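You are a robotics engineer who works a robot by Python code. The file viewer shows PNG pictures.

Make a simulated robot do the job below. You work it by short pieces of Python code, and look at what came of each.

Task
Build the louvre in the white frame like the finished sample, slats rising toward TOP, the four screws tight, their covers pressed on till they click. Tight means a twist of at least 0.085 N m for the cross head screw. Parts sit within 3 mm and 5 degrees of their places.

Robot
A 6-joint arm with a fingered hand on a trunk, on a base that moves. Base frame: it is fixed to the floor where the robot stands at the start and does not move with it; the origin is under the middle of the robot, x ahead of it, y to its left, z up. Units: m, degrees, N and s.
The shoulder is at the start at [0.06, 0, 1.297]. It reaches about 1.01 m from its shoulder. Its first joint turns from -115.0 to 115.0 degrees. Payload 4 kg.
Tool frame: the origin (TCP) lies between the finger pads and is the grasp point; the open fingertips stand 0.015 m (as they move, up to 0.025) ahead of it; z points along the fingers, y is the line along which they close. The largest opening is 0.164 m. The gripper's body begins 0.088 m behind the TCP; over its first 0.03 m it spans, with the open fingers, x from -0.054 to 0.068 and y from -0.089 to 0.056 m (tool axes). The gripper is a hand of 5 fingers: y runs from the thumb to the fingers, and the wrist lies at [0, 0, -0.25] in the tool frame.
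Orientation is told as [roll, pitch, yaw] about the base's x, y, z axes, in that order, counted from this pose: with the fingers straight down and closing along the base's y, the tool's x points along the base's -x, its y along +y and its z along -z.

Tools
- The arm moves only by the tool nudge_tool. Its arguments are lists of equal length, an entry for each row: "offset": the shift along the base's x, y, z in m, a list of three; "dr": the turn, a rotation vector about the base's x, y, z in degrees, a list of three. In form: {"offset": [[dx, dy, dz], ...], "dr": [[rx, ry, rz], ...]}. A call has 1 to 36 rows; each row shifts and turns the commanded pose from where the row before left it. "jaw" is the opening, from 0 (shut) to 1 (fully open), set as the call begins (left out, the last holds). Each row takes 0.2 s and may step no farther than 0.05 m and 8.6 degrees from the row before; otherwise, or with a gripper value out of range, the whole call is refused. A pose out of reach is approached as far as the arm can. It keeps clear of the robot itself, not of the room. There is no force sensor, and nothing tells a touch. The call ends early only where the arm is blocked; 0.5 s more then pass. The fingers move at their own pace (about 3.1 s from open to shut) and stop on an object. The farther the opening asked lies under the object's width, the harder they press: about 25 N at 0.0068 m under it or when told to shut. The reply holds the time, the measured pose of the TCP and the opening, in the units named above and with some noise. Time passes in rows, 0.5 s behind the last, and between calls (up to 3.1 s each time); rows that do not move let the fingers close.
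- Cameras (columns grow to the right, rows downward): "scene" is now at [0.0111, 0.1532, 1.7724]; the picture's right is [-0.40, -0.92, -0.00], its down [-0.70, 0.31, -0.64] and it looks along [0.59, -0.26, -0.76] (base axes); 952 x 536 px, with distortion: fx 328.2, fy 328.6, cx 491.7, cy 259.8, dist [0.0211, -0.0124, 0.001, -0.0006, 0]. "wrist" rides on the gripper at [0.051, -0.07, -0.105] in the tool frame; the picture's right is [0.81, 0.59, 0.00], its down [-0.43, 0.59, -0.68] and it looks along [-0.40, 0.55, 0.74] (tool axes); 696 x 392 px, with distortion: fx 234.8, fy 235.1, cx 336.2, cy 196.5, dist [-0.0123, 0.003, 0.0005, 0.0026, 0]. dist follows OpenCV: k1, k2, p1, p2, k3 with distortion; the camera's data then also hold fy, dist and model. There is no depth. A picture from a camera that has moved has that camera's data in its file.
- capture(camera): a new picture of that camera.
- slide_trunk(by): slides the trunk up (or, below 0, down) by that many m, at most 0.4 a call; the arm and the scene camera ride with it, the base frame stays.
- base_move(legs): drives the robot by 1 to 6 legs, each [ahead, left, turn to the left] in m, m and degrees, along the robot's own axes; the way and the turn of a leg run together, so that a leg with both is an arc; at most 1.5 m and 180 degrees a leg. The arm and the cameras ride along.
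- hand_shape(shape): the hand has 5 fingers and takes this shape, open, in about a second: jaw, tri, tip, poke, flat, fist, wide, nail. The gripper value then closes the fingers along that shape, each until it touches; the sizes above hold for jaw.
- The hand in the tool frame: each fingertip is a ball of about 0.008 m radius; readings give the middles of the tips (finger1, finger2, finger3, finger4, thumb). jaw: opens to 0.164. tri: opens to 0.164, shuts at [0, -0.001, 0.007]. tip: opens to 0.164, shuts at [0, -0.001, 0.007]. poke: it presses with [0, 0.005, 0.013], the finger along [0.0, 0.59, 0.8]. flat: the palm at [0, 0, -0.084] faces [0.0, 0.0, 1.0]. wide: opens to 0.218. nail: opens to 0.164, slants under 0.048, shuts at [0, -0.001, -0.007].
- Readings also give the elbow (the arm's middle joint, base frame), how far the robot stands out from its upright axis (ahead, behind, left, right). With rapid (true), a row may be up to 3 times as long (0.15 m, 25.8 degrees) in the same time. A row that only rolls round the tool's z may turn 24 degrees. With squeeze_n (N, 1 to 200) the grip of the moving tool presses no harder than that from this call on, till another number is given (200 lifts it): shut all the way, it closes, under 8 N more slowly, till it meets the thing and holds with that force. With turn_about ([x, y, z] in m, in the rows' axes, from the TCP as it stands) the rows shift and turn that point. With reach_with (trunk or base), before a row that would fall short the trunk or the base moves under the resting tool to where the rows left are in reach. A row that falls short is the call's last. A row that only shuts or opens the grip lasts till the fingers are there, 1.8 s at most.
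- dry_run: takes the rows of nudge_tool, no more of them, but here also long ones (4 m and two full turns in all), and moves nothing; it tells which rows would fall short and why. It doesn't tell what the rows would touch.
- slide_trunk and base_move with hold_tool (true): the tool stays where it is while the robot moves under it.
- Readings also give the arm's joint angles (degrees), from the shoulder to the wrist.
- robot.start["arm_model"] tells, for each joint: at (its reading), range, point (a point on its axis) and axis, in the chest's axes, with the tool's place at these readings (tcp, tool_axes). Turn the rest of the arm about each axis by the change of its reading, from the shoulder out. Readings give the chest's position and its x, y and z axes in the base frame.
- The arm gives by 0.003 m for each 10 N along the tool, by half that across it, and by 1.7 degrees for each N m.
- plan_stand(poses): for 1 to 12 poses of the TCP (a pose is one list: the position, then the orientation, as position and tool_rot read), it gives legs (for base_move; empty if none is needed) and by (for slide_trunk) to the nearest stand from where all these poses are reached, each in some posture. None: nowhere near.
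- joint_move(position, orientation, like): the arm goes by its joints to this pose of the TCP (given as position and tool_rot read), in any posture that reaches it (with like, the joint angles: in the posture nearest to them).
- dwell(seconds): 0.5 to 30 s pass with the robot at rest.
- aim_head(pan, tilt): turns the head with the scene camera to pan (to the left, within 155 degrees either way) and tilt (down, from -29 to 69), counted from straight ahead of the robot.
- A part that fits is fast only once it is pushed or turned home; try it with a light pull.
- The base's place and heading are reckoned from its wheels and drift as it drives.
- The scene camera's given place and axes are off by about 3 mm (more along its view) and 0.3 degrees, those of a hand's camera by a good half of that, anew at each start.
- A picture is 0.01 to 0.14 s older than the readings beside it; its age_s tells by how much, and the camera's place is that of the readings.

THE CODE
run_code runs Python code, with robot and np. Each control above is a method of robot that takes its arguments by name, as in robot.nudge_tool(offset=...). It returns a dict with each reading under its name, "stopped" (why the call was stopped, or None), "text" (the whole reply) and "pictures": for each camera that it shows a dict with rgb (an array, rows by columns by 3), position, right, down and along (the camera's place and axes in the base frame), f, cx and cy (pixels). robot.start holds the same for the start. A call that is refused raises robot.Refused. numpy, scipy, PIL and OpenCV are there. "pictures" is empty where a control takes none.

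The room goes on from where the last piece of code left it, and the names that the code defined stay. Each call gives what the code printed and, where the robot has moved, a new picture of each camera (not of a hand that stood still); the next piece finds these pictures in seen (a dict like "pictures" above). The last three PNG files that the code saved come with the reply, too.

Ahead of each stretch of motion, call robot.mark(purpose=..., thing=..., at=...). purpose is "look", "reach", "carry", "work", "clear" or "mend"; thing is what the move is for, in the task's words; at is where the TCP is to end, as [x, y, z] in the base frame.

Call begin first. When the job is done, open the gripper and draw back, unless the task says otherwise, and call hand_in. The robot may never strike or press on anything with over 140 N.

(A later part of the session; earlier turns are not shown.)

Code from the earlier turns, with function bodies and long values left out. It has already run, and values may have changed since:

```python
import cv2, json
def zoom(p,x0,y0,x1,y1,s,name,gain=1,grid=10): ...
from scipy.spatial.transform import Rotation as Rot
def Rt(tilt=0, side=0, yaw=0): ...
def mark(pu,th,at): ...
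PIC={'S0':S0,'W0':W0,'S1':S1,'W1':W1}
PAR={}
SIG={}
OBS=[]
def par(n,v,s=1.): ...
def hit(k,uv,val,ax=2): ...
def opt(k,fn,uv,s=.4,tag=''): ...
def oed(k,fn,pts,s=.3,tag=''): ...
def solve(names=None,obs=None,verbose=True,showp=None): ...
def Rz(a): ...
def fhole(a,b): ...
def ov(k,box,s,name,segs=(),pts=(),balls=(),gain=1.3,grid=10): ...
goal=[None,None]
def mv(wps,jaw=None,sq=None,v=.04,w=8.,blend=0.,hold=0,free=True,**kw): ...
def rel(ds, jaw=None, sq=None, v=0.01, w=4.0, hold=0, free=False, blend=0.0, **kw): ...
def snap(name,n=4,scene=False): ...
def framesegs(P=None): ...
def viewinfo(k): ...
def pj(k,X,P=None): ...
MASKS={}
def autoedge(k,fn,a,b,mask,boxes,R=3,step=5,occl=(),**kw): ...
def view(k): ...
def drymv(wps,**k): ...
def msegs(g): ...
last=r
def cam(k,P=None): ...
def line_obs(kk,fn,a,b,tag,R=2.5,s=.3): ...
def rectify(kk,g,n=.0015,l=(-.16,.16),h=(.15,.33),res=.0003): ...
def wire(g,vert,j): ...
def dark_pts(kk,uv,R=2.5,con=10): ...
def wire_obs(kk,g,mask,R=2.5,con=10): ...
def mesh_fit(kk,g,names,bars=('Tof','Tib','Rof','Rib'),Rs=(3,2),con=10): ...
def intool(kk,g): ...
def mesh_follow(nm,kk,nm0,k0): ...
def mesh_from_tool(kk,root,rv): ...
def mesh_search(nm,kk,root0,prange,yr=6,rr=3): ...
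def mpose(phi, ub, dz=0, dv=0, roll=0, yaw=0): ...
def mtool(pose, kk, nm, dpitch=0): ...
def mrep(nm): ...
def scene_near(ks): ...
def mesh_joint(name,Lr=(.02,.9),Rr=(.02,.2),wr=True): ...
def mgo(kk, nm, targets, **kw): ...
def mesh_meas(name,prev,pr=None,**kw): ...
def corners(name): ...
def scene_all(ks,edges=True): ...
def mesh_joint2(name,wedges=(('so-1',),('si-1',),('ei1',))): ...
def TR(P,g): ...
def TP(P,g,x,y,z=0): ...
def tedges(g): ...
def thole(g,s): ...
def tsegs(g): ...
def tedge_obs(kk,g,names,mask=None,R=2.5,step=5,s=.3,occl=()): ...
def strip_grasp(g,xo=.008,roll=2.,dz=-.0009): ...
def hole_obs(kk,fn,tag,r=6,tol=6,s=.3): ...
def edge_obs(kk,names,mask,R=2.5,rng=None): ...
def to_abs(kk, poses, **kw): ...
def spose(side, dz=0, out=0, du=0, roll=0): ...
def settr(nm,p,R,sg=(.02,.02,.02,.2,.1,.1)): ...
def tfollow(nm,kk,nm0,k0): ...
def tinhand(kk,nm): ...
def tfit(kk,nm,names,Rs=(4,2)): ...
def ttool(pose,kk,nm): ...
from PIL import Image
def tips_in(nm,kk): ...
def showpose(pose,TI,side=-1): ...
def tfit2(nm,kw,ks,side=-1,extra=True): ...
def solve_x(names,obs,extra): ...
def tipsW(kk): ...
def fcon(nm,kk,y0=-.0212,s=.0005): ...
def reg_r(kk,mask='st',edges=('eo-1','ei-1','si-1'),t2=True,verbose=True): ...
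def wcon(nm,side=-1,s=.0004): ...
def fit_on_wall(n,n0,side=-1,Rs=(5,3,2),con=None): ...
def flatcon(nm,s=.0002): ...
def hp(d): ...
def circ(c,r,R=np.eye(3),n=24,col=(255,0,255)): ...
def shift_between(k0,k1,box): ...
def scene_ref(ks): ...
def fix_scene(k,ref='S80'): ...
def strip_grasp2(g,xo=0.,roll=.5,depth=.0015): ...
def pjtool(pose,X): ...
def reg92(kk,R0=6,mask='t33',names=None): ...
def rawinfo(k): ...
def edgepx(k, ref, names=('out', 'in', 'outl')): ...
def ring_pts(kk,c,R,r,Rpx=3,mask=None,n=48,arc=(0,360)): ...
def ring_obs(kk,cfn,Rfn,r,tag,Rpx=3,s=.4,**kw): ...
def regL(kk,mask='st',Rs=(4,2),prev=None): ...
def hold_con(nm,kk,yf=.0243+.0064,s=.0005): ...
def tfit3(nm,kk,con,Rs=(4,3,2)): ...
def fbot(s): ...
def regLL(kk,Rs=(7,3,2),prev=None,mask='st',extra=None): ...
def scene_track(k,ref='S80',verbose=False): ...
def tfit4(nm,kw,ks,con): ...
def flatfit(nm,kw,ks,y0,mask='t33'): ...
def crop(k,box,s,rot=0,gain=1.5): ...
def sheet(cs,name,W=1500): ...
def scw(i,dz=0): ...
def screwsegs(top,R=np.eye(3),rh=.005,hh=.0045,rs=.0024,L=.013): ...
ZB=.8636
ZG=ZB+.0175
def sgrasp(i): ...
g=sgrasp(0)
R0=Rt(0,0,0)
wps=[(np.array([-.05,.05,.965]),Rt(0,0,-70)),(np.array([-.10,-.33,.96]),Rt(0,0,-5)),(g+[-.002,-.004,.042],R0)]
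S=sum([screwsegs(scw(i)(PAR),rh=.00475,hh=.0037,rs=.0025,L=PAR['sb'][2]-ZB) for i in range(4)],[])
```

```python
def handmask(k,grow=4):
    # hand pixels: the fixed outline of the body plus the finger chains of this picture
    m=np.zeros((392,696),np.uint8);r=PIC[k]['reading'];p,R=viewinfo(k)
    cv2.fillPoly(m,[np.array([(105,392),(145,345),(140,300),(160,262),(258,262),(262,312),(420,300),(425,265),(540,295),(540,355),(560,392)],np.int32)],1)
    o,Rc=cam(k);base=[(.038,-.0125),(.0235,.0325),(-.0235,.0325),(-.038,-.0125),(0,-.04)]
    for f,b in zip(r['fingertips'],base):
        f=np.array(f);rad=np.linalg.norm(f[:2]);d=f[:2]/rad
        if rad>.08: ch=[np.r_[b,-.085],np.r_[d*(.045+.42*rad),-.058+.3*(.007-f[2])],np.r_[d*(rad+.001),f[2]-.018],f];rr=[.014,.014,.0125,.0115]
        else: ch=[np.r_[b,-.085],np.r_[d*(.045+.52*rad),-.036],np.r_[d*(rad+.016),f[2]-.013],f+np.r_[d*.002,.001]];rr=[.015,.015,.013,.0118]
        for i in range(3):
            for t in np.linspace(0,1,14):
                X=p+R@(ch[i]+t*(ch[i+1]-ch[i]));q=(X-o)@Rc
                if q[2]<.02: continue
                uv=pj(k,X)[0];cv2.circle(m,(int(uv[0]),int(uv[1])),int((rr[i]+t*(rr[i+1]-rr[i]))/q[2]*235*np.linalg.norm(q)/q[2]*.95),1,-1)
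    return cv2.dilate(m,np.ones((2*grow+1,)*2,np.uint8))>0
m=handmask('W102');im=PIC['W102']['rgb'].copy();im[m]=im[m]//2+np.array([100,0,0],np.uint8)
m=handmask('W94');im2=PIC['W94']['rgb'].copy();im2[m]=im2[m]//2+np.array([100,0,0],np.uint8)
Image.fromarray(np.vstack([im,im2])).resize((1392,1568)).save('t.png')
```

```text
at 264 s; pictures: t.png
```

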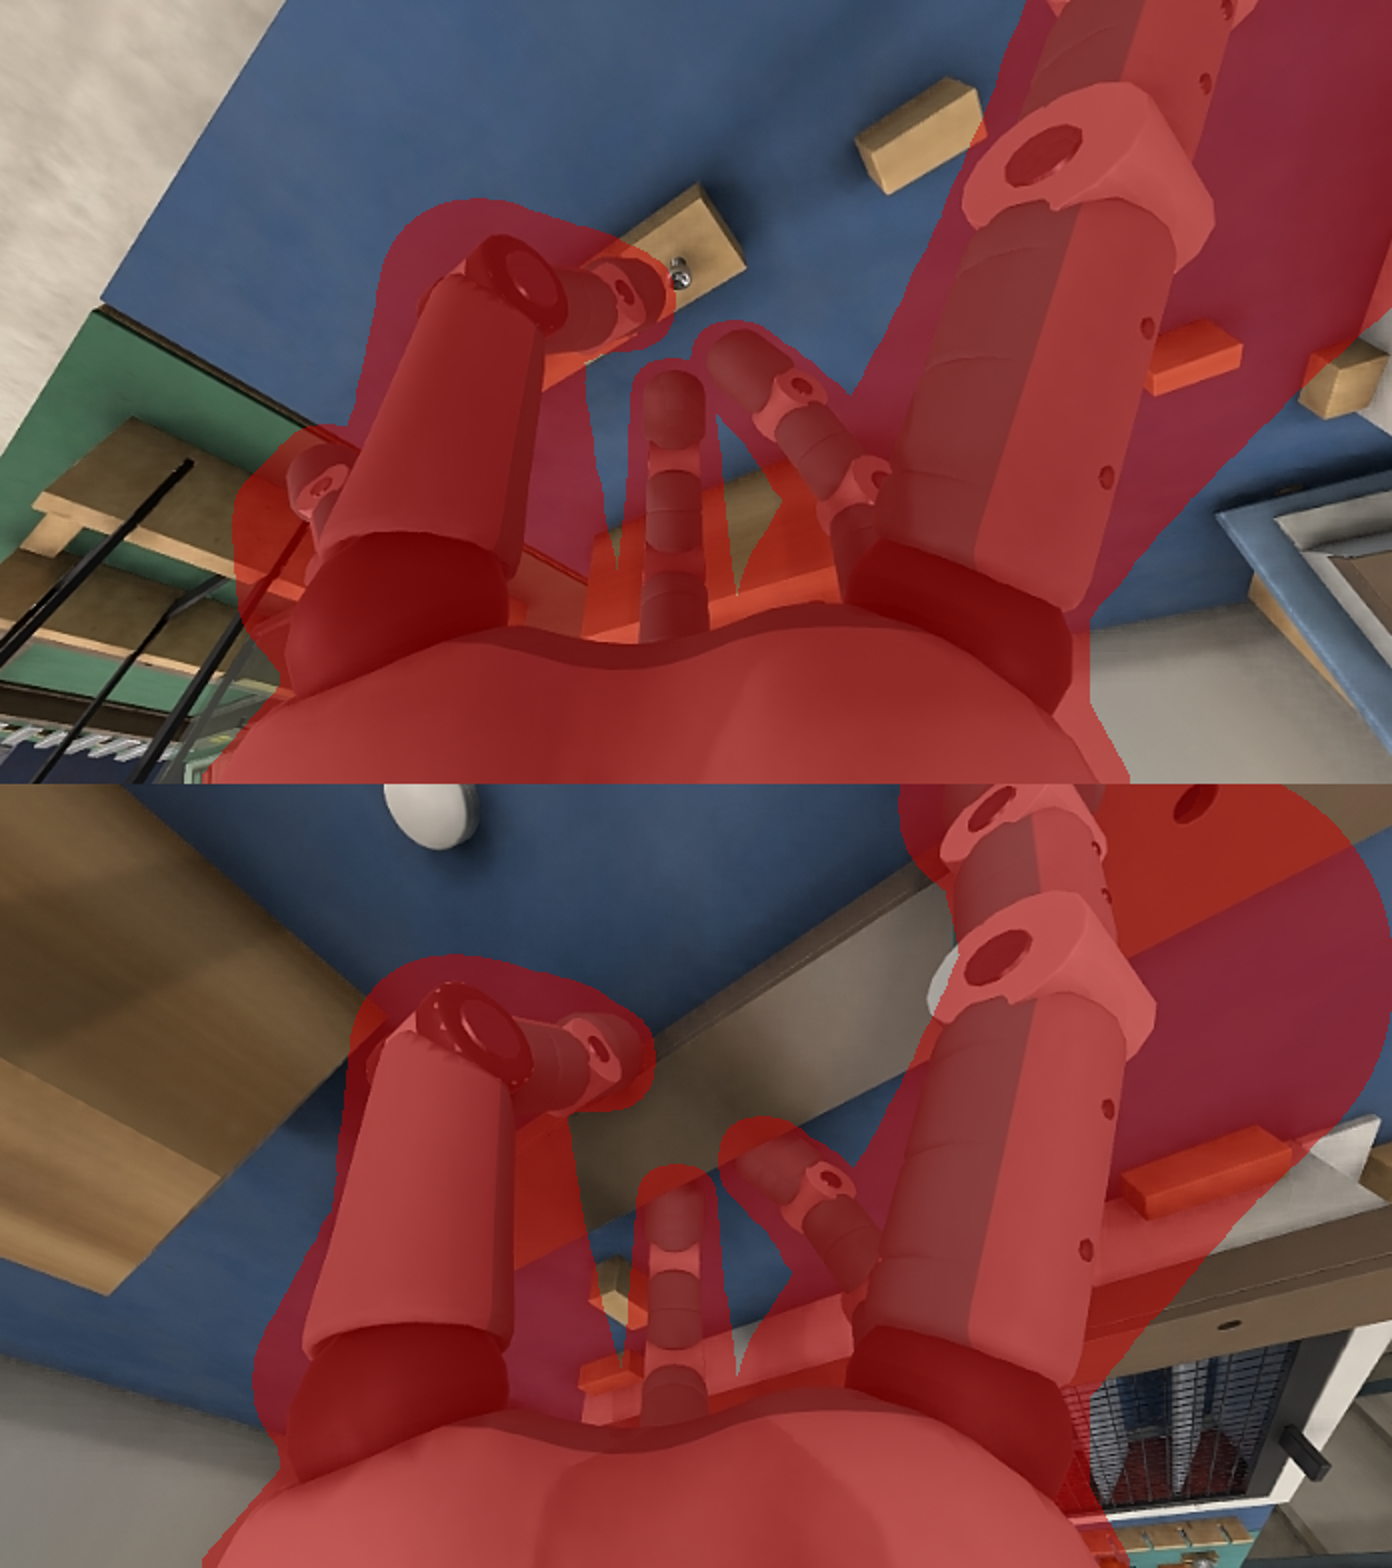

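```python
def polymask(ps,grow=3):
    m=np.zeros((392,696),np.uint8)
    for p in ps: cv2.fillPoly(m,[np.array(p,np.int32)],1)
    return cv2.dilate(m,np.ones((2*grow+1,)*2,np.uint8))>0
BODY=[(105,392),(145,345),(142,310),(162,268),(255,275),(256,312),(320,318),(422,300),(425,272),(444,268),(535,305),(538,355),(560,392)]
MASKS['sc0']=polymask([BODY,[(162,268),(211,158),(208,150),(222,137),(236,120),(256,116),(283,133),(300,128),(320,128),(333,142),(333,155),(318,169),(273,181),(261,290)],[(321,184),(353,184),(354,325),(320,325)],[(352,178),(368,164),(380,165),(398,183),(414,193),(420,211),(436,227),(446,232),(425,295),(409,262),(411,252),(378,212)],[(444,268),(446,232),(462,165),(486,113),(481,98),(495,70),(512,54),(525,0),(632,0),(600,78),(608,105),(588,134),(545,300)],[(143,235),(160,221),(180,225),(165,295),(150,290)]])
par('zt',[.8486],.0005)
BOX={}
def addbox(nm,c,h,yaw=0,sg=(.004,.004,.02,.002,.002,.001)): par(nm,[c[0],c[1],yaw,*h],sg);BOX[nm]=1
def BP(P,nm,a,b,t): q=P[nm];return np.r_[q[:2],P['zt'][0]]+Rz(q[2])@np.array([a*q[3],b*q[4],t*q[5]])
def boxedges(nm,o=None):
    E=[]
    def vis(ax,s): return o is None or (Rz(PAR[nm][2]).T@(o-BP(PAR,nm,s*(ax==0),s*(ax==1),0)))[ax]*s>.004
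    for s in(-1,1):
        E+=[((s,-1,1),(s,1,1)),((-1,s,1),(1,s,1))]
        if vis(0,s): E.append(((s,-1,0),(s,1,0)))
        if vis(1,s): E.append(((-1,s,0),(1,s,0)))
        for s2 in(-1,1):
            if vis(0,s)!=vis(1,s2) or o is None: E.append(((s,s2,0),(s,s2,1)))
    return [(lambda a,b:lambda P:(BP(P,nm,*a),BP(P,nm,*b)))(a,b) for a,b in E]
def boxsegs(nm,k): return [e(PAR) for e in boxedges(nm,cam(k)[0])]
def box_obs(kk,nm,mask,R=2.,s=.3,step=3):
    OBS[:]=[o for o in OBS if not(o[1]==kk and o[5]=='b'+nm)]
    for fn in boxedges(nm,cam(kk)[0]):
        a,b=fn(PAR);q=autoedge(kk,fn,a+.06*(b-a),b-.06*(b-a),mask,[],R,step=step)
        if len(q)>=3: oed(kk,fn,q[np.unique(np.linspace(0,len(q)-1,7).round().astype(int))],s,'b'+nm)
print(hit('W102',(373,133.3),ZB),hit('W102',(349.8,98.3),ZB))
for uv in((435.3,75.3),(487.7,43.7),(493.3,67.3),(443.5,97.2)): print(hit('W102',uv,.8676))
for uv in((576.7,187),(621.3,171.5),(619.3,183),(576.7,198)): print(hit('W102',uv,.8676))
for uv in((298.3,236),(310,230),(318,251)): print(hit('W92',uv,.8676))
print(hit('S100b',(581.5,282.6),ZB),hit('S100b',(587.5,290.5),ZB),hit('S100b',(541,308.5),ZB))
for uv in((510,242),(520,257),(572,239.5),(561,225.5)): print(hit('S100b',uv,.9175))
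```

```text
[-0.0947 -0.378   0.8636] [-0.1265 -0.3779  0.8636]
[-0.1089 -0.3265  0.8676]
[-0.108  -0.2963  0.8676]
[-0.093  -0.2964  0.8676]
[-0.0928 -0.3268  0.8676]
[ 0.0511 -0.2577  0.8676]
[ 0.0518 -0.2276  0.8676]
[ 0.0666 -0.228   0.8676]
[ 0.0671 -0.258   0.8676]
[ 0.0682 -0.2588  0.8676]
[ 0.0536 -0.259   0.8676]
[ 0.069  -0.2284  0.8676]
[-0.0906 -0.5378  0.8636] [-0.1228 -0.538   0.8636] [-0.1228 -0.3769  0.8636]
[ 0.1079 -0.3837  0.9175]
[ 0.0386 -0.3849  0.9175]
[ 0.0387 -0.5731  0.9175]
[ 0.1086 -0.5741  0.9175]
at 264 s; pictures: none, as the robot has not moved
```

```python
addbox('bar',(-.1082,-.4575),(.016,.080,.015));addbox('bA',(-.0985,-.311),(.008,.015,.019));addbox('bC',(.061,-.2433),(.008,.015,.019));addbox('bD',(.0732,-.479),(.035,.095,.069));addbox('bB',(.0615,-.3125),(.008,.015,.019));addbox('bE',(-.098,-.2415),(.008,.015,.019))
SIG['vW102']=(np.zeros(6),np.r_[[.002,.002,.002],np.radians([.2]*3)])
OBS[:]=[o for o in OBS if o[1]!='W102']
opt('W102',lambda P:BP(P,'bar',1,1,1),(373,133.3),.4,'pt');opt('W102',lambda P:BP(P,'bar',-1,1,1),(349.8,98.3),.4,'pt');opt('W102',lambda P:BP(P,'bC',-1,-1,1),(576.7,187),.4,'pt');opt('W102',lambda P:BP(P,'bA',1,-1,1),(443.5,97.2),.4,'pt')
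solve(['vW102'],[o for o in OBS if o[1]=='W102'])
UB=[('W102','sc0',['bar','bA','bC','bD']),('W92','t33',['bC','bE','bD']),('W93','t33',['bC','bD']),('W80','t33',['bar','bD']),('W81','t33',['bD']),('W85','st',['bD','bE']),('S100b',None,['bar','bA','bB','bC','bD']),('S102',None,['bB','bC','bE']),('W67',None,['bar'])]
for R_ in(2.5,1.8):
    for k,m,bs in UB:
        for b in bs: box_obs(k,b,MASKS[m] if m else None,R=R_ if k[0]=='W' else 1.2,s=.4 if k[0]=='W' else .3,step=3 if k[0]=='W' else 2)
    ob=[o for o in OBS if o[5][:1]=='b' and o[5][1:] in BOX]
    solve(['vW102','zt']+list(BOX),ob,verbose=R_<2)
print(viewinfo('W102')[0],rawinfo('W102')[0],PIC['W102']['cmd'][0])
ov('W102',(0,0,696,392),2,'w.png',segs=sum([boxsegs(b,'W102') for b in BOX],[]),pts=[PAR['sc1']],grid=50,gain=1.2)
```

```text
vW102 [ 2.4  1.1  1.1  0.1 -3.9  0.7] +- [0.5 0.6 0.7 3.2 2.5 2. ]
W102 pt [ 0.5 -0.5]
vW102 [ 2.2  0.4  0.1 -3.4  1.2 -3.2] +- [0.5 0.6 0.5 2.6 2.2 1.3]
zt [847.8] +- [0.2]
bar [-108.5 -456.6   -3.6   16.1   79.8   16. ] +- [0.1 0.4 2.4 0.1 0.3 0.3]
bA [ -98.2 -310.3   -0.1    7.8   15.4   19.1] +- [0.3 0.3 9.2 0.1 0.1 0.4]
bC [  61.9 -241.7    1.2    7.7   16.3   19.1] +- [ 0.3  0.3 13.7  0.1  0.3  0.2]
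bD [  72.6 -479.    -2.9   33.8   95.3   69.3] +- [0.1 0.2 1.3 0.1 0.2 0.2]
bB [  61.5 -312.5    0.     8.    15.    19. ] +- [ 4.  4. 20.  2.  2.  1.]
bE [ -97.9 -240.9    0.4    8.    15.1   19. ] +- [ 1.9  1.9 18.6  1.8  1.8  1. ]
W102 bbD -0.7/0.2 | W93 bbD -1.6/0.1 | W93 bbD -0.8/0.0 | W80 bbD -1.5/0.1 | W80 bbD -0.7/0.1 | W80 bbD 0.5/0.1 | W81 bbD 0.2/1.2 | W81 bbD 0.2/0.5 | W81 bbD 0.5/0.1 | W85 bbD -1.2/0.1 | W85 bbD 0.8/0.1 | W85 bbD 0.9/0.1 | S100b bbar 0.5/0.0
[-0.1075 -0.399   0.9206] [-0.1095 -0.4005  0.9201] [-0.1104 -0.4008  0.9224]
at 264 s; pictures: w.png
```

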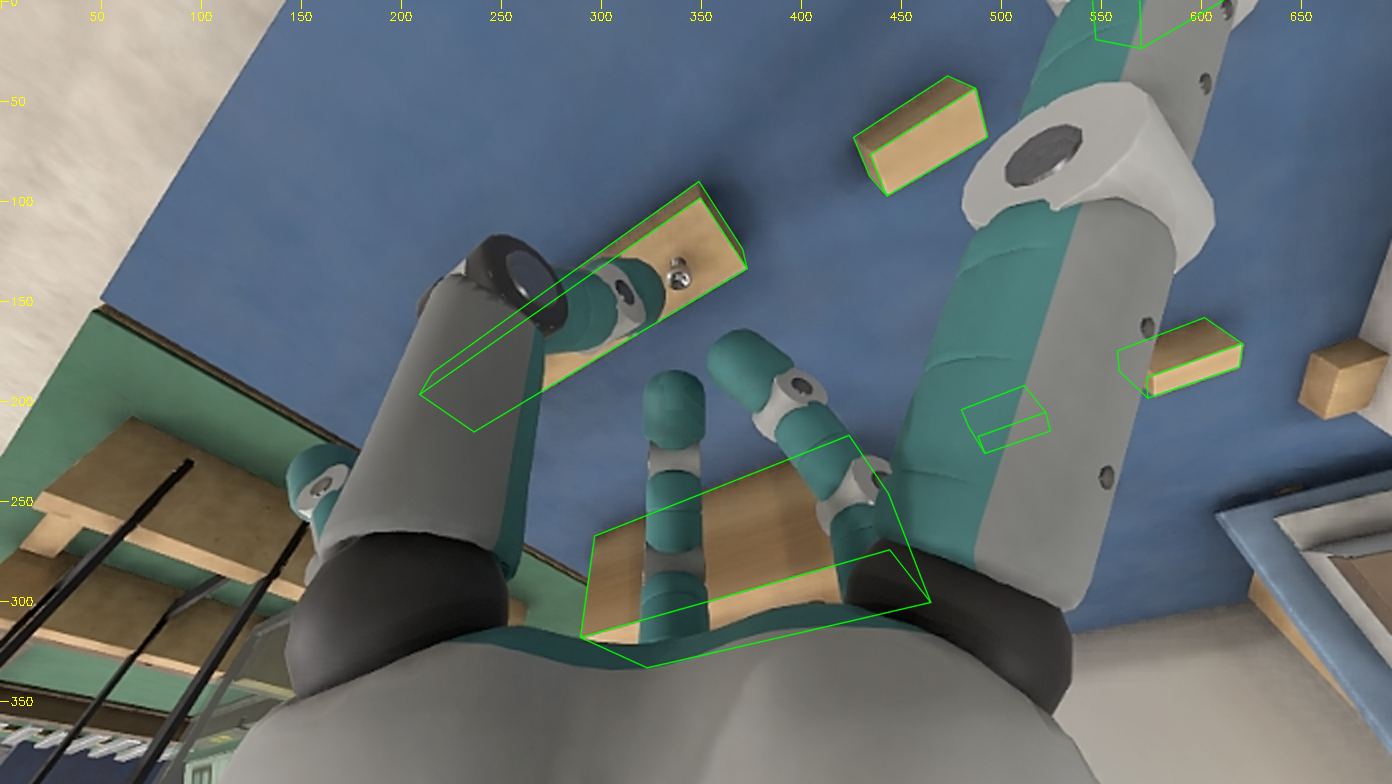

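```python
ZB=PAR['zt'][0]+PAR['bar'][5];ZG=ZB+.0175;ZH=.8752
for i in range(4): print(BP(PAR,'bar',0,(.06-.04*i)/PAR['bar'][4],1),scw(i)(PAR))
top=np.r_[BP(PAR,'bar',0,.06/PAR['bar'][4],1)[:2],ZH]
ov('W102',(325,120,355,150),30,'w.png',segs=screwsegs(top,rh=.0047,hh=.0037,rs=.0025,L=ZH-ZB),grid=5,gain=1.2)
zoom(PIC['W102'],325,120,355,150,30,'w2.png',1.2,5)
```

```text
[-0.1083 -0.3966  0.8638] [-0.1084 -0.3968  0.8749]
[-0.1085 -0.4366  0.8638] [-0.1085 -0.437   0.8749]
[-0.1086 -0.4766  0.8638] [-0.1087 -0.4771  0.8749]
[-0.1087 -0.5166  0.8638] [-0.1088 -0.5172  0.8749]
at 264 s; pictures: w.png, w2.png
```

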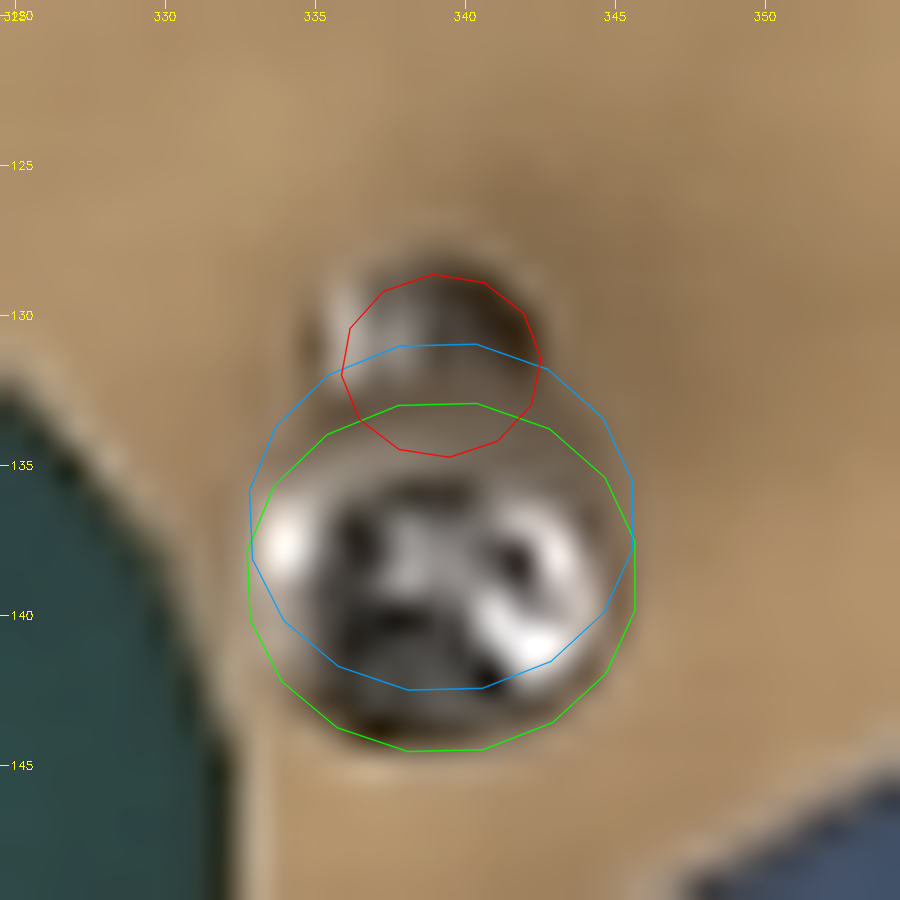

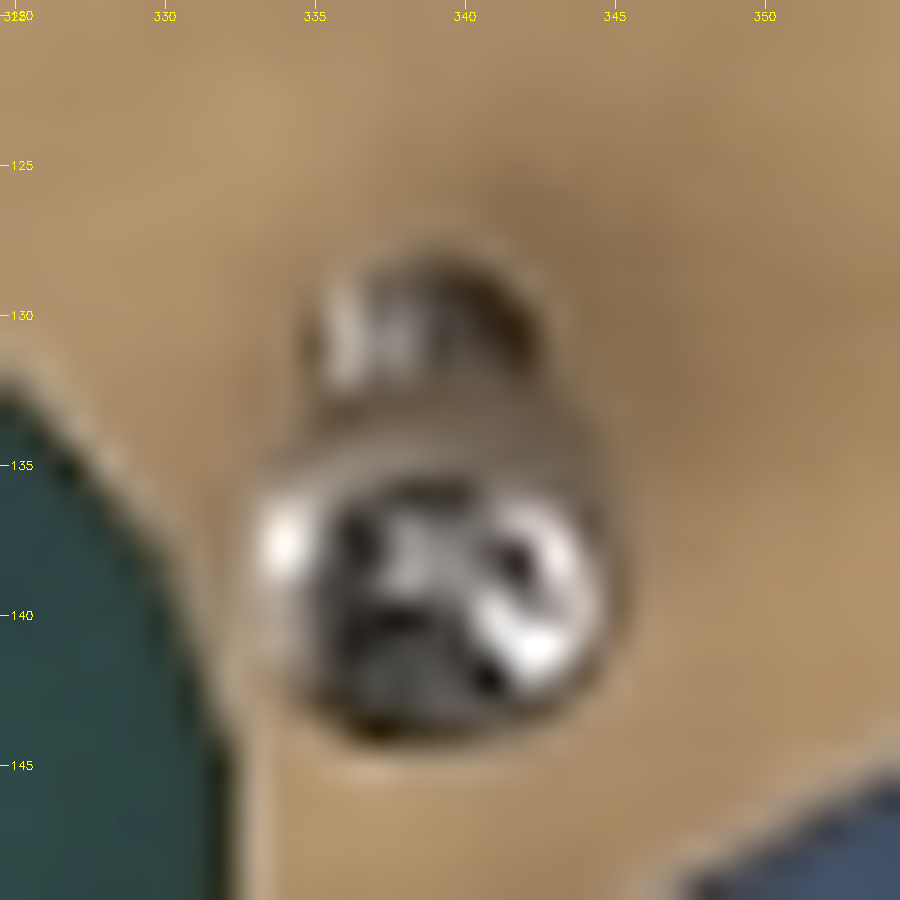

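```python
def sctop(i): return np.r_[BP(PAR,'bar',0,(.06-.04*i)/PAR['bar'][4],1)[:2],ZH]
g=np.r_[sctop(0)[:2]+[-.0001,-.0002],ZG]
to_abs('W102',[(g+[0,0,.016],R0),(g,R0)],v=[.014,.008],w=3.)
snap('103',6);print(last['fingertips'])
def regB(kk,prev,mask='sc0',bs=('bar','bA','bC'),Rs=(3,2),sg=.0015):
    view(kk);PAR['v'+kk]=PAR['v'+prev].copy();SIG['v'+kk]=(PAR['v'+prev].copy(),np.r_[[sg]*3,np.radians([.15]*3)])
    for R_ in Rs:
        for b in bs: box_obs(kk,b,MASKS[mask],R=R_,s=.4)
        solve(['v'+kk],[o for o in OBS if o[1]==kk],verbose=R_==Rs[-1])
regB('W103','W102',bs=('bar','bA','bC','bD'))
p,R=viewinfo('W103');print(p,g,PIC['W103']['cmd'][0],Rot.from_matrix(R@R0.T).as_rotvec(degrees=True),'head in tool',np.round(R.T@(sctop(0)-p)*1e3,1))
ov('W103',(290,110,400,225),9,'w.png',segs=screwsegs(sctop(0),rh=.0047,hh=.0037,rs=.0025,L=ZH-ZB)+boxsegs('bar','W103'),balls=[(x,.008) for x in tipsW('W103')],grid=10,gain=1.3)
```

```text
t 265.0 p [-0.1109 -0.4004  0.8813] off mm [-2.5 -3.6  0.1] deg [ 0.39  0.2  -0.25] w 0.0225 stop None
[[0.1132, -0.0371, -0.0112], [0.0103, 0.0149, 0.0073], [-0.011, 0.0154, 0.0058], [-0.1141, -0.0367, -0.0114], [-0.0005, -0.0193, 0.0057]]
vW103 [ 2.5  0.2 -0.4 -3.4  1.6 -3.2] +- [0.2 0.2 0.2 1.4 1.  0.7]
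W103 bbC 0.5/0.1
[-0.1091 -0.3984  0.8821] [-0.1084 -0.3968  0.8813] [-0.1113 -0.3987  0.8831] [ 0.2243  0.0739 -0.0574] head in tool [1.7 0.8 6.9]
at 265 s; pictures: scene, wrist, w.png
```

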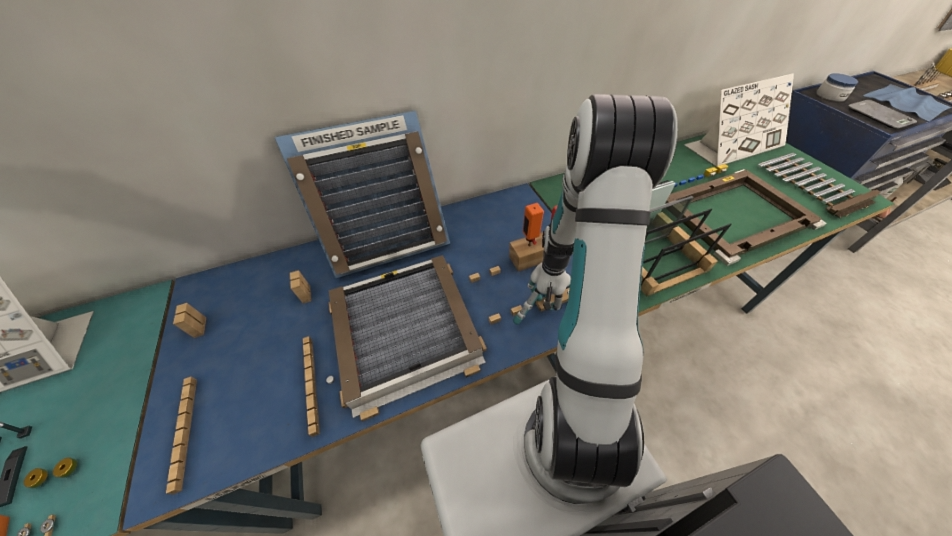

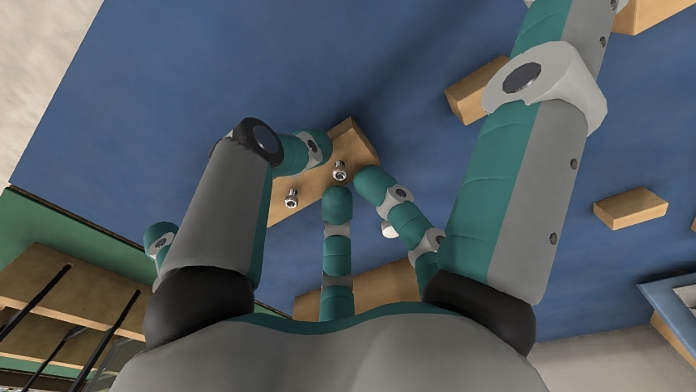

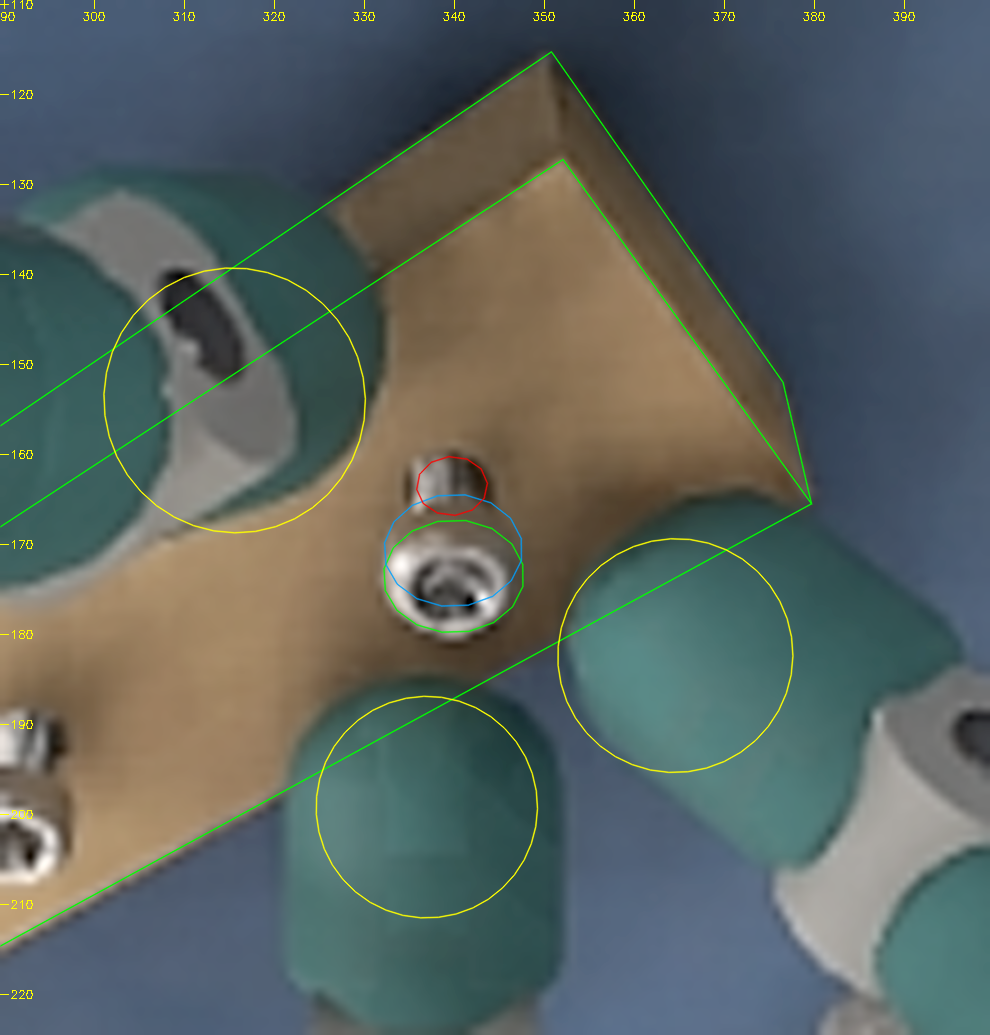

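```python
rel([(np.array([.0009,.0014,-.0011]),None)],jaw=.105,v=.004)
snap('104',6);print(last['fingertips'])
regB('W104','W103',bs=('bar','bA','bC','bD'))
p,R=viewinfo('W104');print(p,g,PIC['W104']['cmd'][0],Rot.from_matrix(R@R0.T).as_rotvec(degrees=True),'head in tool',np.round(R.T@(sctop(0)-p)*1e3,1))
ov('W104',(290,110,400,225),9,'w.png',segs=screwsegs(sctop(0),rh=.0047,hh=.0037,rs=.0025,L=ZH-ZB)+boxsegs('bar','W104'),balls=[(x,.008) for x in tipsW('W104')],grid=10,gain=1.3)
```

```text
t 265.6 p [-0.1109 -0.398   0.8814] off mm [-3.4 -2.5  1.3] deg [ 0.53  0.26 -0.28] w 0.0203 stop None
[[0.1108, -0.0363, -0.009], [0.0091, 0.0132, 0.0058], [-0.0107, 0.0142, 0.0062], [-0.1113, -0.0362, -0.01], [-0.0001, -0.0162, 0.0061]]
vW104 [ 2.2  0.1  0.8 -5.3  0.4 -4.6] +- [0.2 0.3 0.3 1.4 1.  0.7]
W104 bbC 0.6/0.1 | W104 bbD -0.6/0.4
[-0.1086 -0.3969  0.8814] [-0.1084 -0.3968  0.8813] [-0.1104 -0.3973  0.882 ] [ 0.2181  0.1091 -0.0695] head in tool [0.2 0.3 6.2]
at 266 s; pictures: scene, wrist, w.png
```

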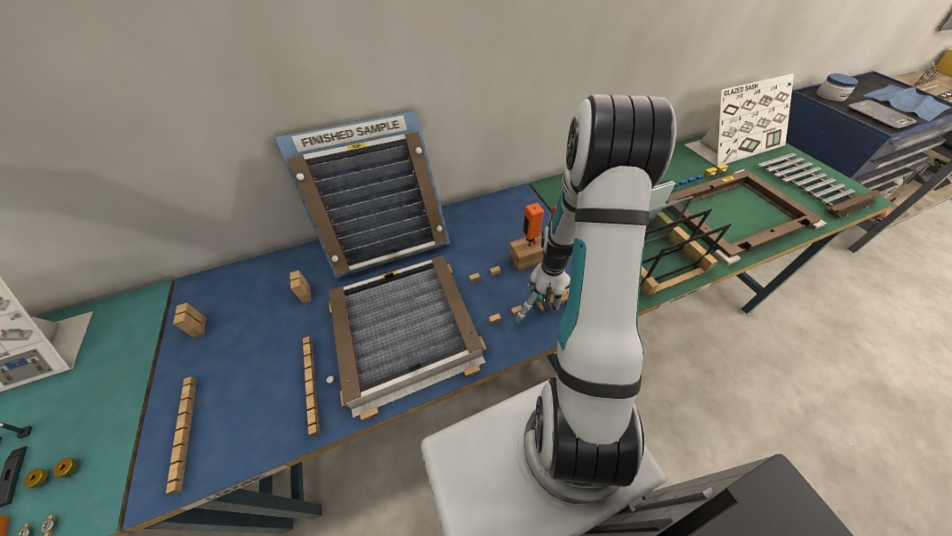

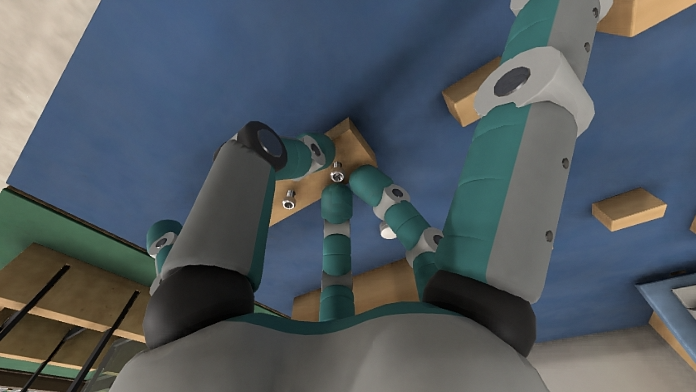

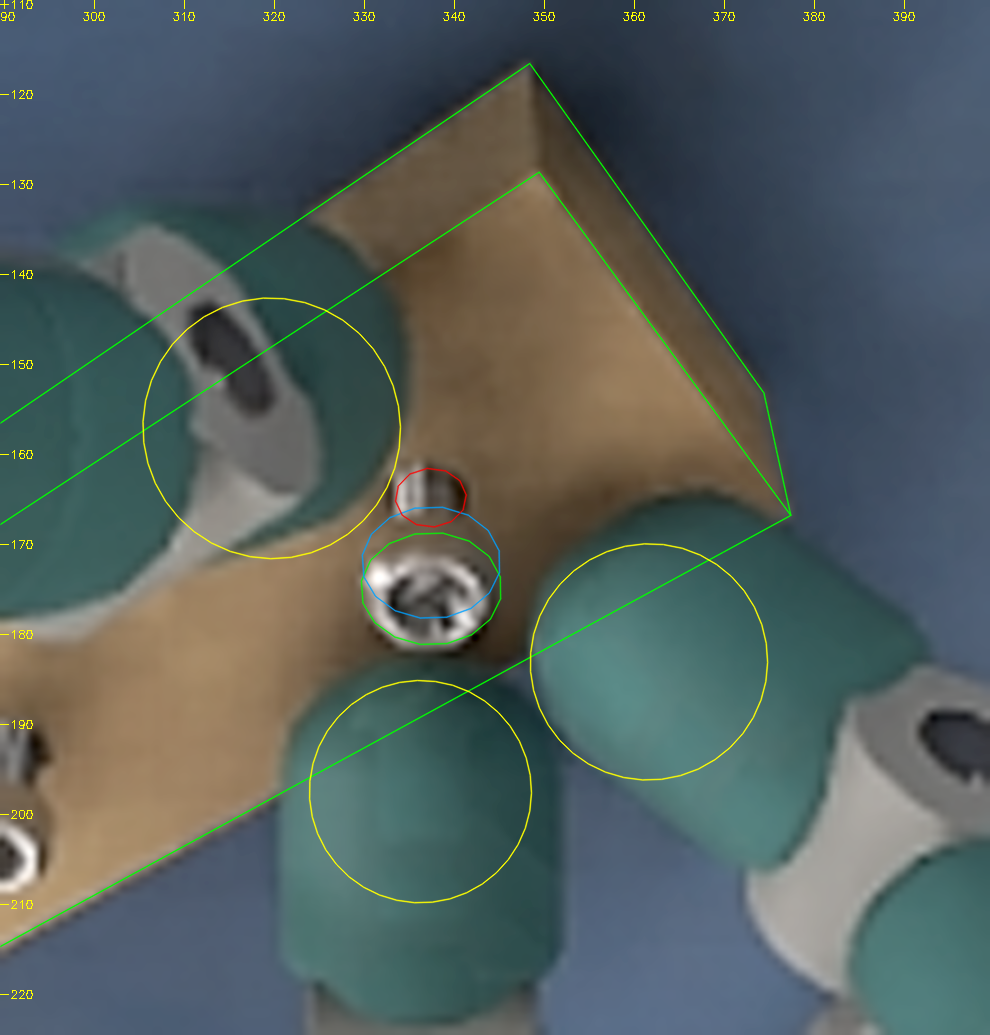

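```python
rel([(np.array([0,0,-.0011]),None)],jaw=0.,sq=5,v=.004,hold=2)
snap('105',6);print(last['fingertips'])
regB('W105','W104',bs=('bar','bC','bD'))
p,R=viewinfo('W105');print(p,g,PIC['W105']['cmd'][0],Rot.from_matrix(R@R0.T).as_rotvec(degrees=True),'head in tool',np.round(R.T@(sctop(0)-p)*1e3,1))
ov('W105',(290,110,400,225),9,'w.png',segs=screwsegs(sctop(0),rh=.0047,hh=.0037,rs=.0025,L=ZH-ZB)+boxsegs('bar','W105'),balls=[(x,.008) for x in tipsW('W105')],grid=10,gain=1.3)
```

```text
t 266.7 p [-0.1095 -0.3977  0.8837] off mm [-2.  -2.3  4.6] deg [ 0.43  0.13 -0.29] w 0.0025 stop None
[[0.1098, -0.0363, -0.0075], [0.0058, 0.0076, 0.007], [-0.0069, 0.0087, 0.0067], [-0.1117, -0.0359, -0.0086], [-0.0003, -0.0111, 0.0067]]
vW105 [ 2.3 -1.   1.6 -6.   0.9 -4.4] +- [0.2 0.4 0.4 1.8 1.4 0.7]
W105 bbC -0.2/0.5
[-0.1073 -0.3963  0.8823] [-0.1084 -0.3968  0.8813] [-0.1104 -0.3973  0.8809] [ 0.1251 -0.0693 -0.0678] head in tool [-0.3 -1.   7.1]
at 267 s; pictures: scene, wrist, w.png
```

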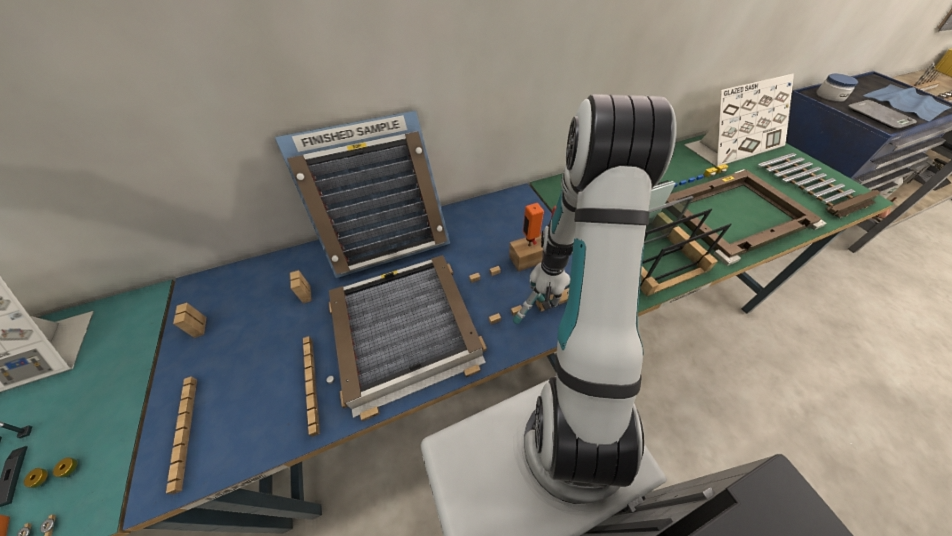

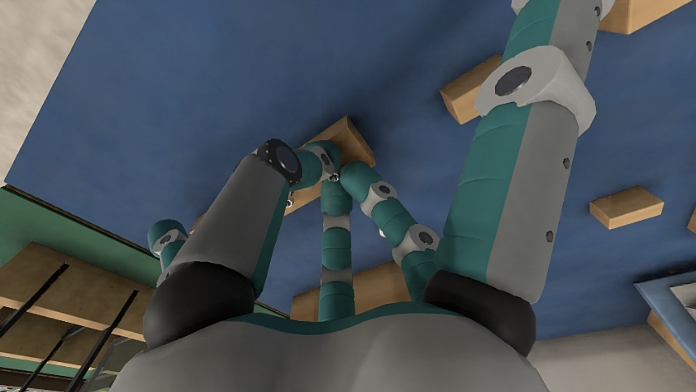

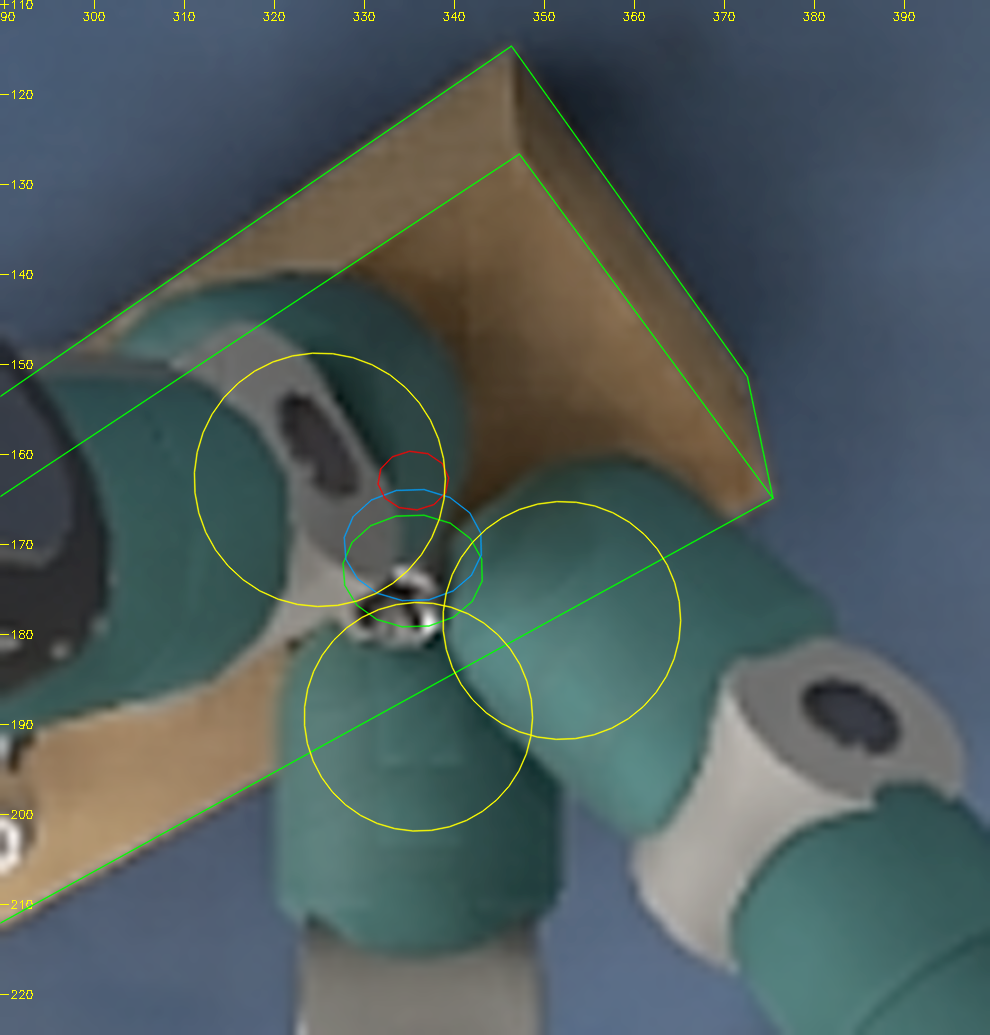

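```python
HOLES=[(-1,-1),(1,-1),(-1,1),(1,1)]
mark('carry','screw',fhole(-1,-1)(PAR)+[0,0,.025])
rel([(np.array([0,0,.007]),None)],v=.004)
snap('106',6,scene=True);print(last['fingertips'])
regB('W106','W105',bs=('bar','bC','bD'));p,R=viewinfo('W106');print(p,PIC['W106']['cmd'][0])
sheet([crop(k,(315,155,355,195),16,gain=1.3) for k in('W104','W105','W106')],'t.png',1920)
```

```text
t 267.6 p [-0.1124 -0.3965  0.8874] off mm [-4.9 -1.   1.3] deg [ 0.52  0.3  -0.33] w 0.0043 stop None
[[0.1024, -0.0334, -0.0021], [0.006, 0.008, 0.0061], [-0.007, 0.0099, 0.0074], [-0.1027, -0.0338, -0.0021], [-0.0003, -0.0111, 0.0067]]
vW106 [ 2.   0.7  2.  -8.2  0.6 -5.1] +- [0.3 0.4 0.4 1.9 1.4 0.7]
W106 bbC 0.0/0.5
[-0.109  -0.3964  0.8871] [-0.1104 -0.3973  0.8879]
at 268 s; pictures: scene, wrist, t.png
```

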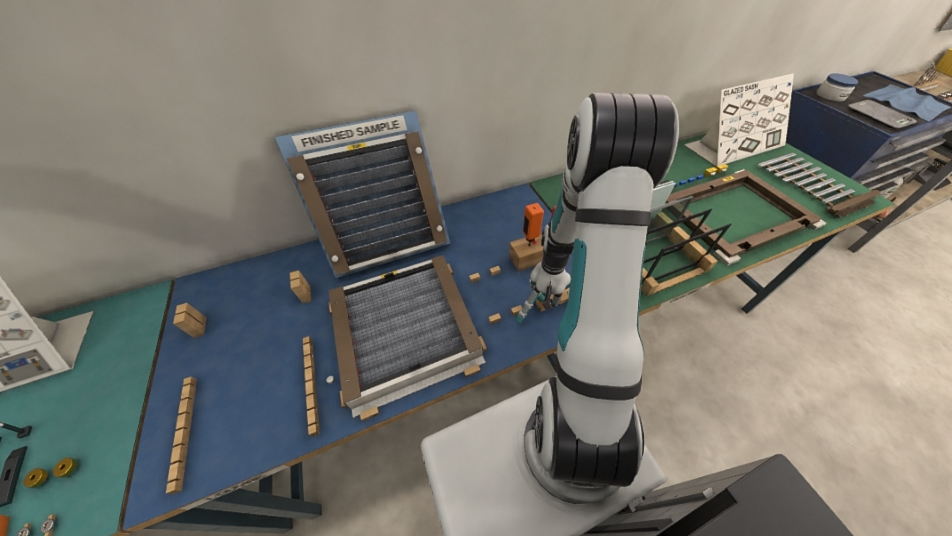

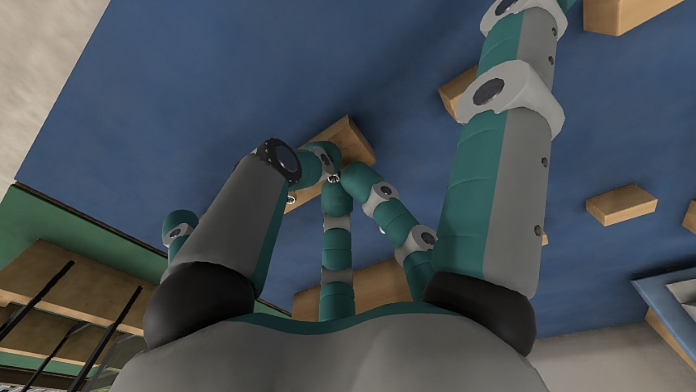

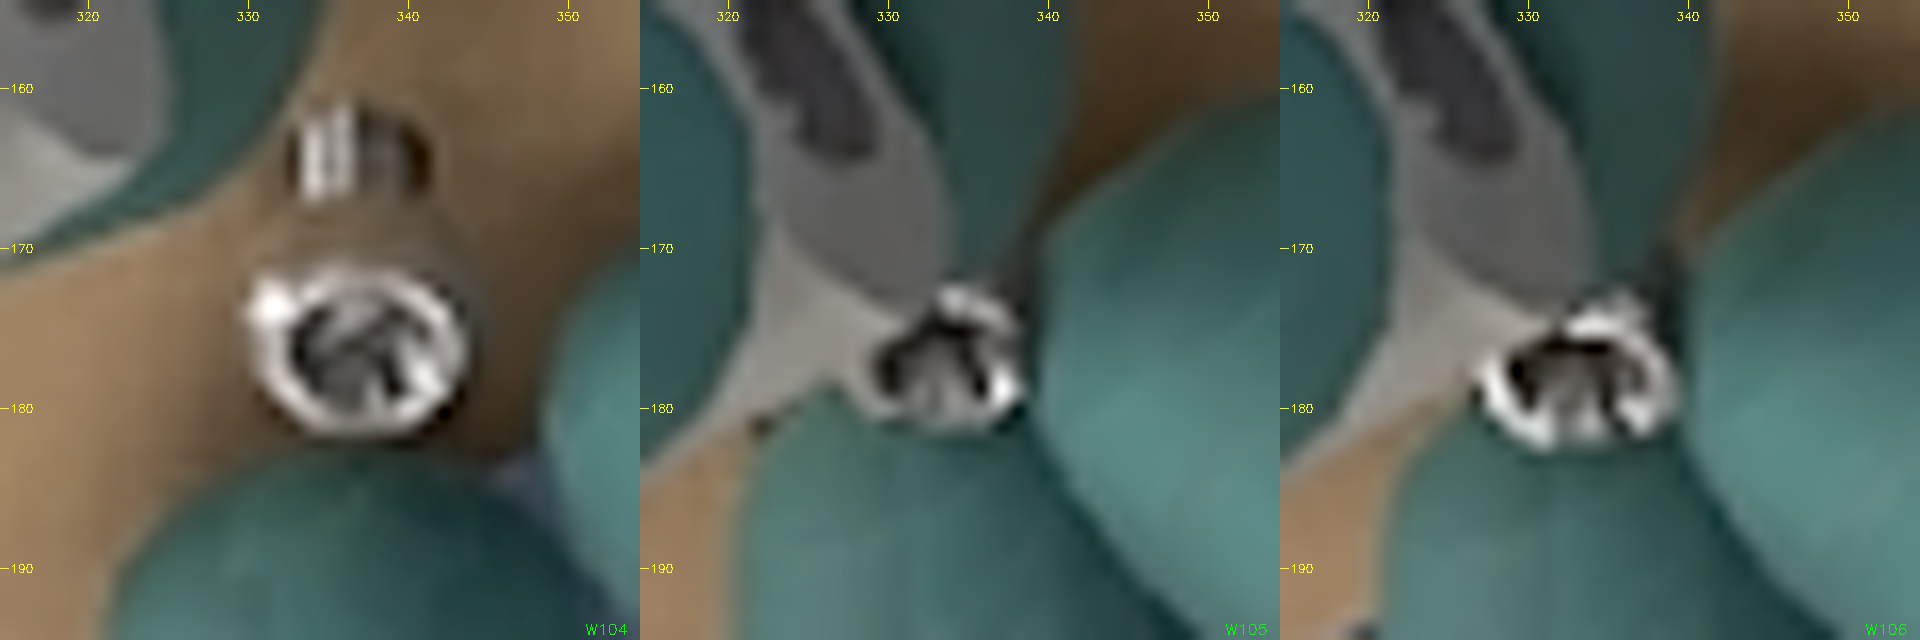

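```python
rel([(np.array([0,0,.017]),None)],v=.006)
snap('107',6,scene=True);scene_track('S107');print(last['fingertips'])
regB('W107','W106',bs=('bar','bC','bD'));p,R=viewinfo('W107');print(p,PIC['W107']['cmd'][0])
sheet([crop(k,(315,140,355,195),16,gain=1.3) for k in('W106','W107')]+[crop('S107',(528,280,562,318),18,gain=1.3)],'t.png',1920)
print(pj('S107',[p+R@np.array([0,0,z]) for z in(.007,.018,.03)]))
```

```text
t 268.7 p [-0.1096 -0.3959  0.9042] off mm [-2.1 -0.5  1.1] deg [ 0.42  0.25 -0.37] w 0.0041 stop None
S107 11 patches, rms 0.028
[[0.1011, -0.0325, -0.0009], [0.006, 0.008, 0.0061], [-0.0086, 0.0101, 0.0082], [-0.0994, -0.0332, -0.0008], [-0.0003, -0.0111, 0.0067]]
vW107 [  1.3  -2.1   1.7 -10.8  -1.2  -1.9] +- [0.3 0.4 0.4 1.9 1.6 0.9]
W107 bbar 0.5/0.1 | W107 bbC -0.5/0.1 | W107 bbC -0.5/0.0 | W107 bbD -0.6/0.3 | W107 bbD 0.7/0.1
[-0.1083 -0.3954  0.9024] [-0.1104 -0.3973  0.9049]
[[544.8828 296.5611]
 [544.4062 298.6463]
 [543.8958 300.8798]]
at 269 s; pictures: scene, wrist, t.png
```

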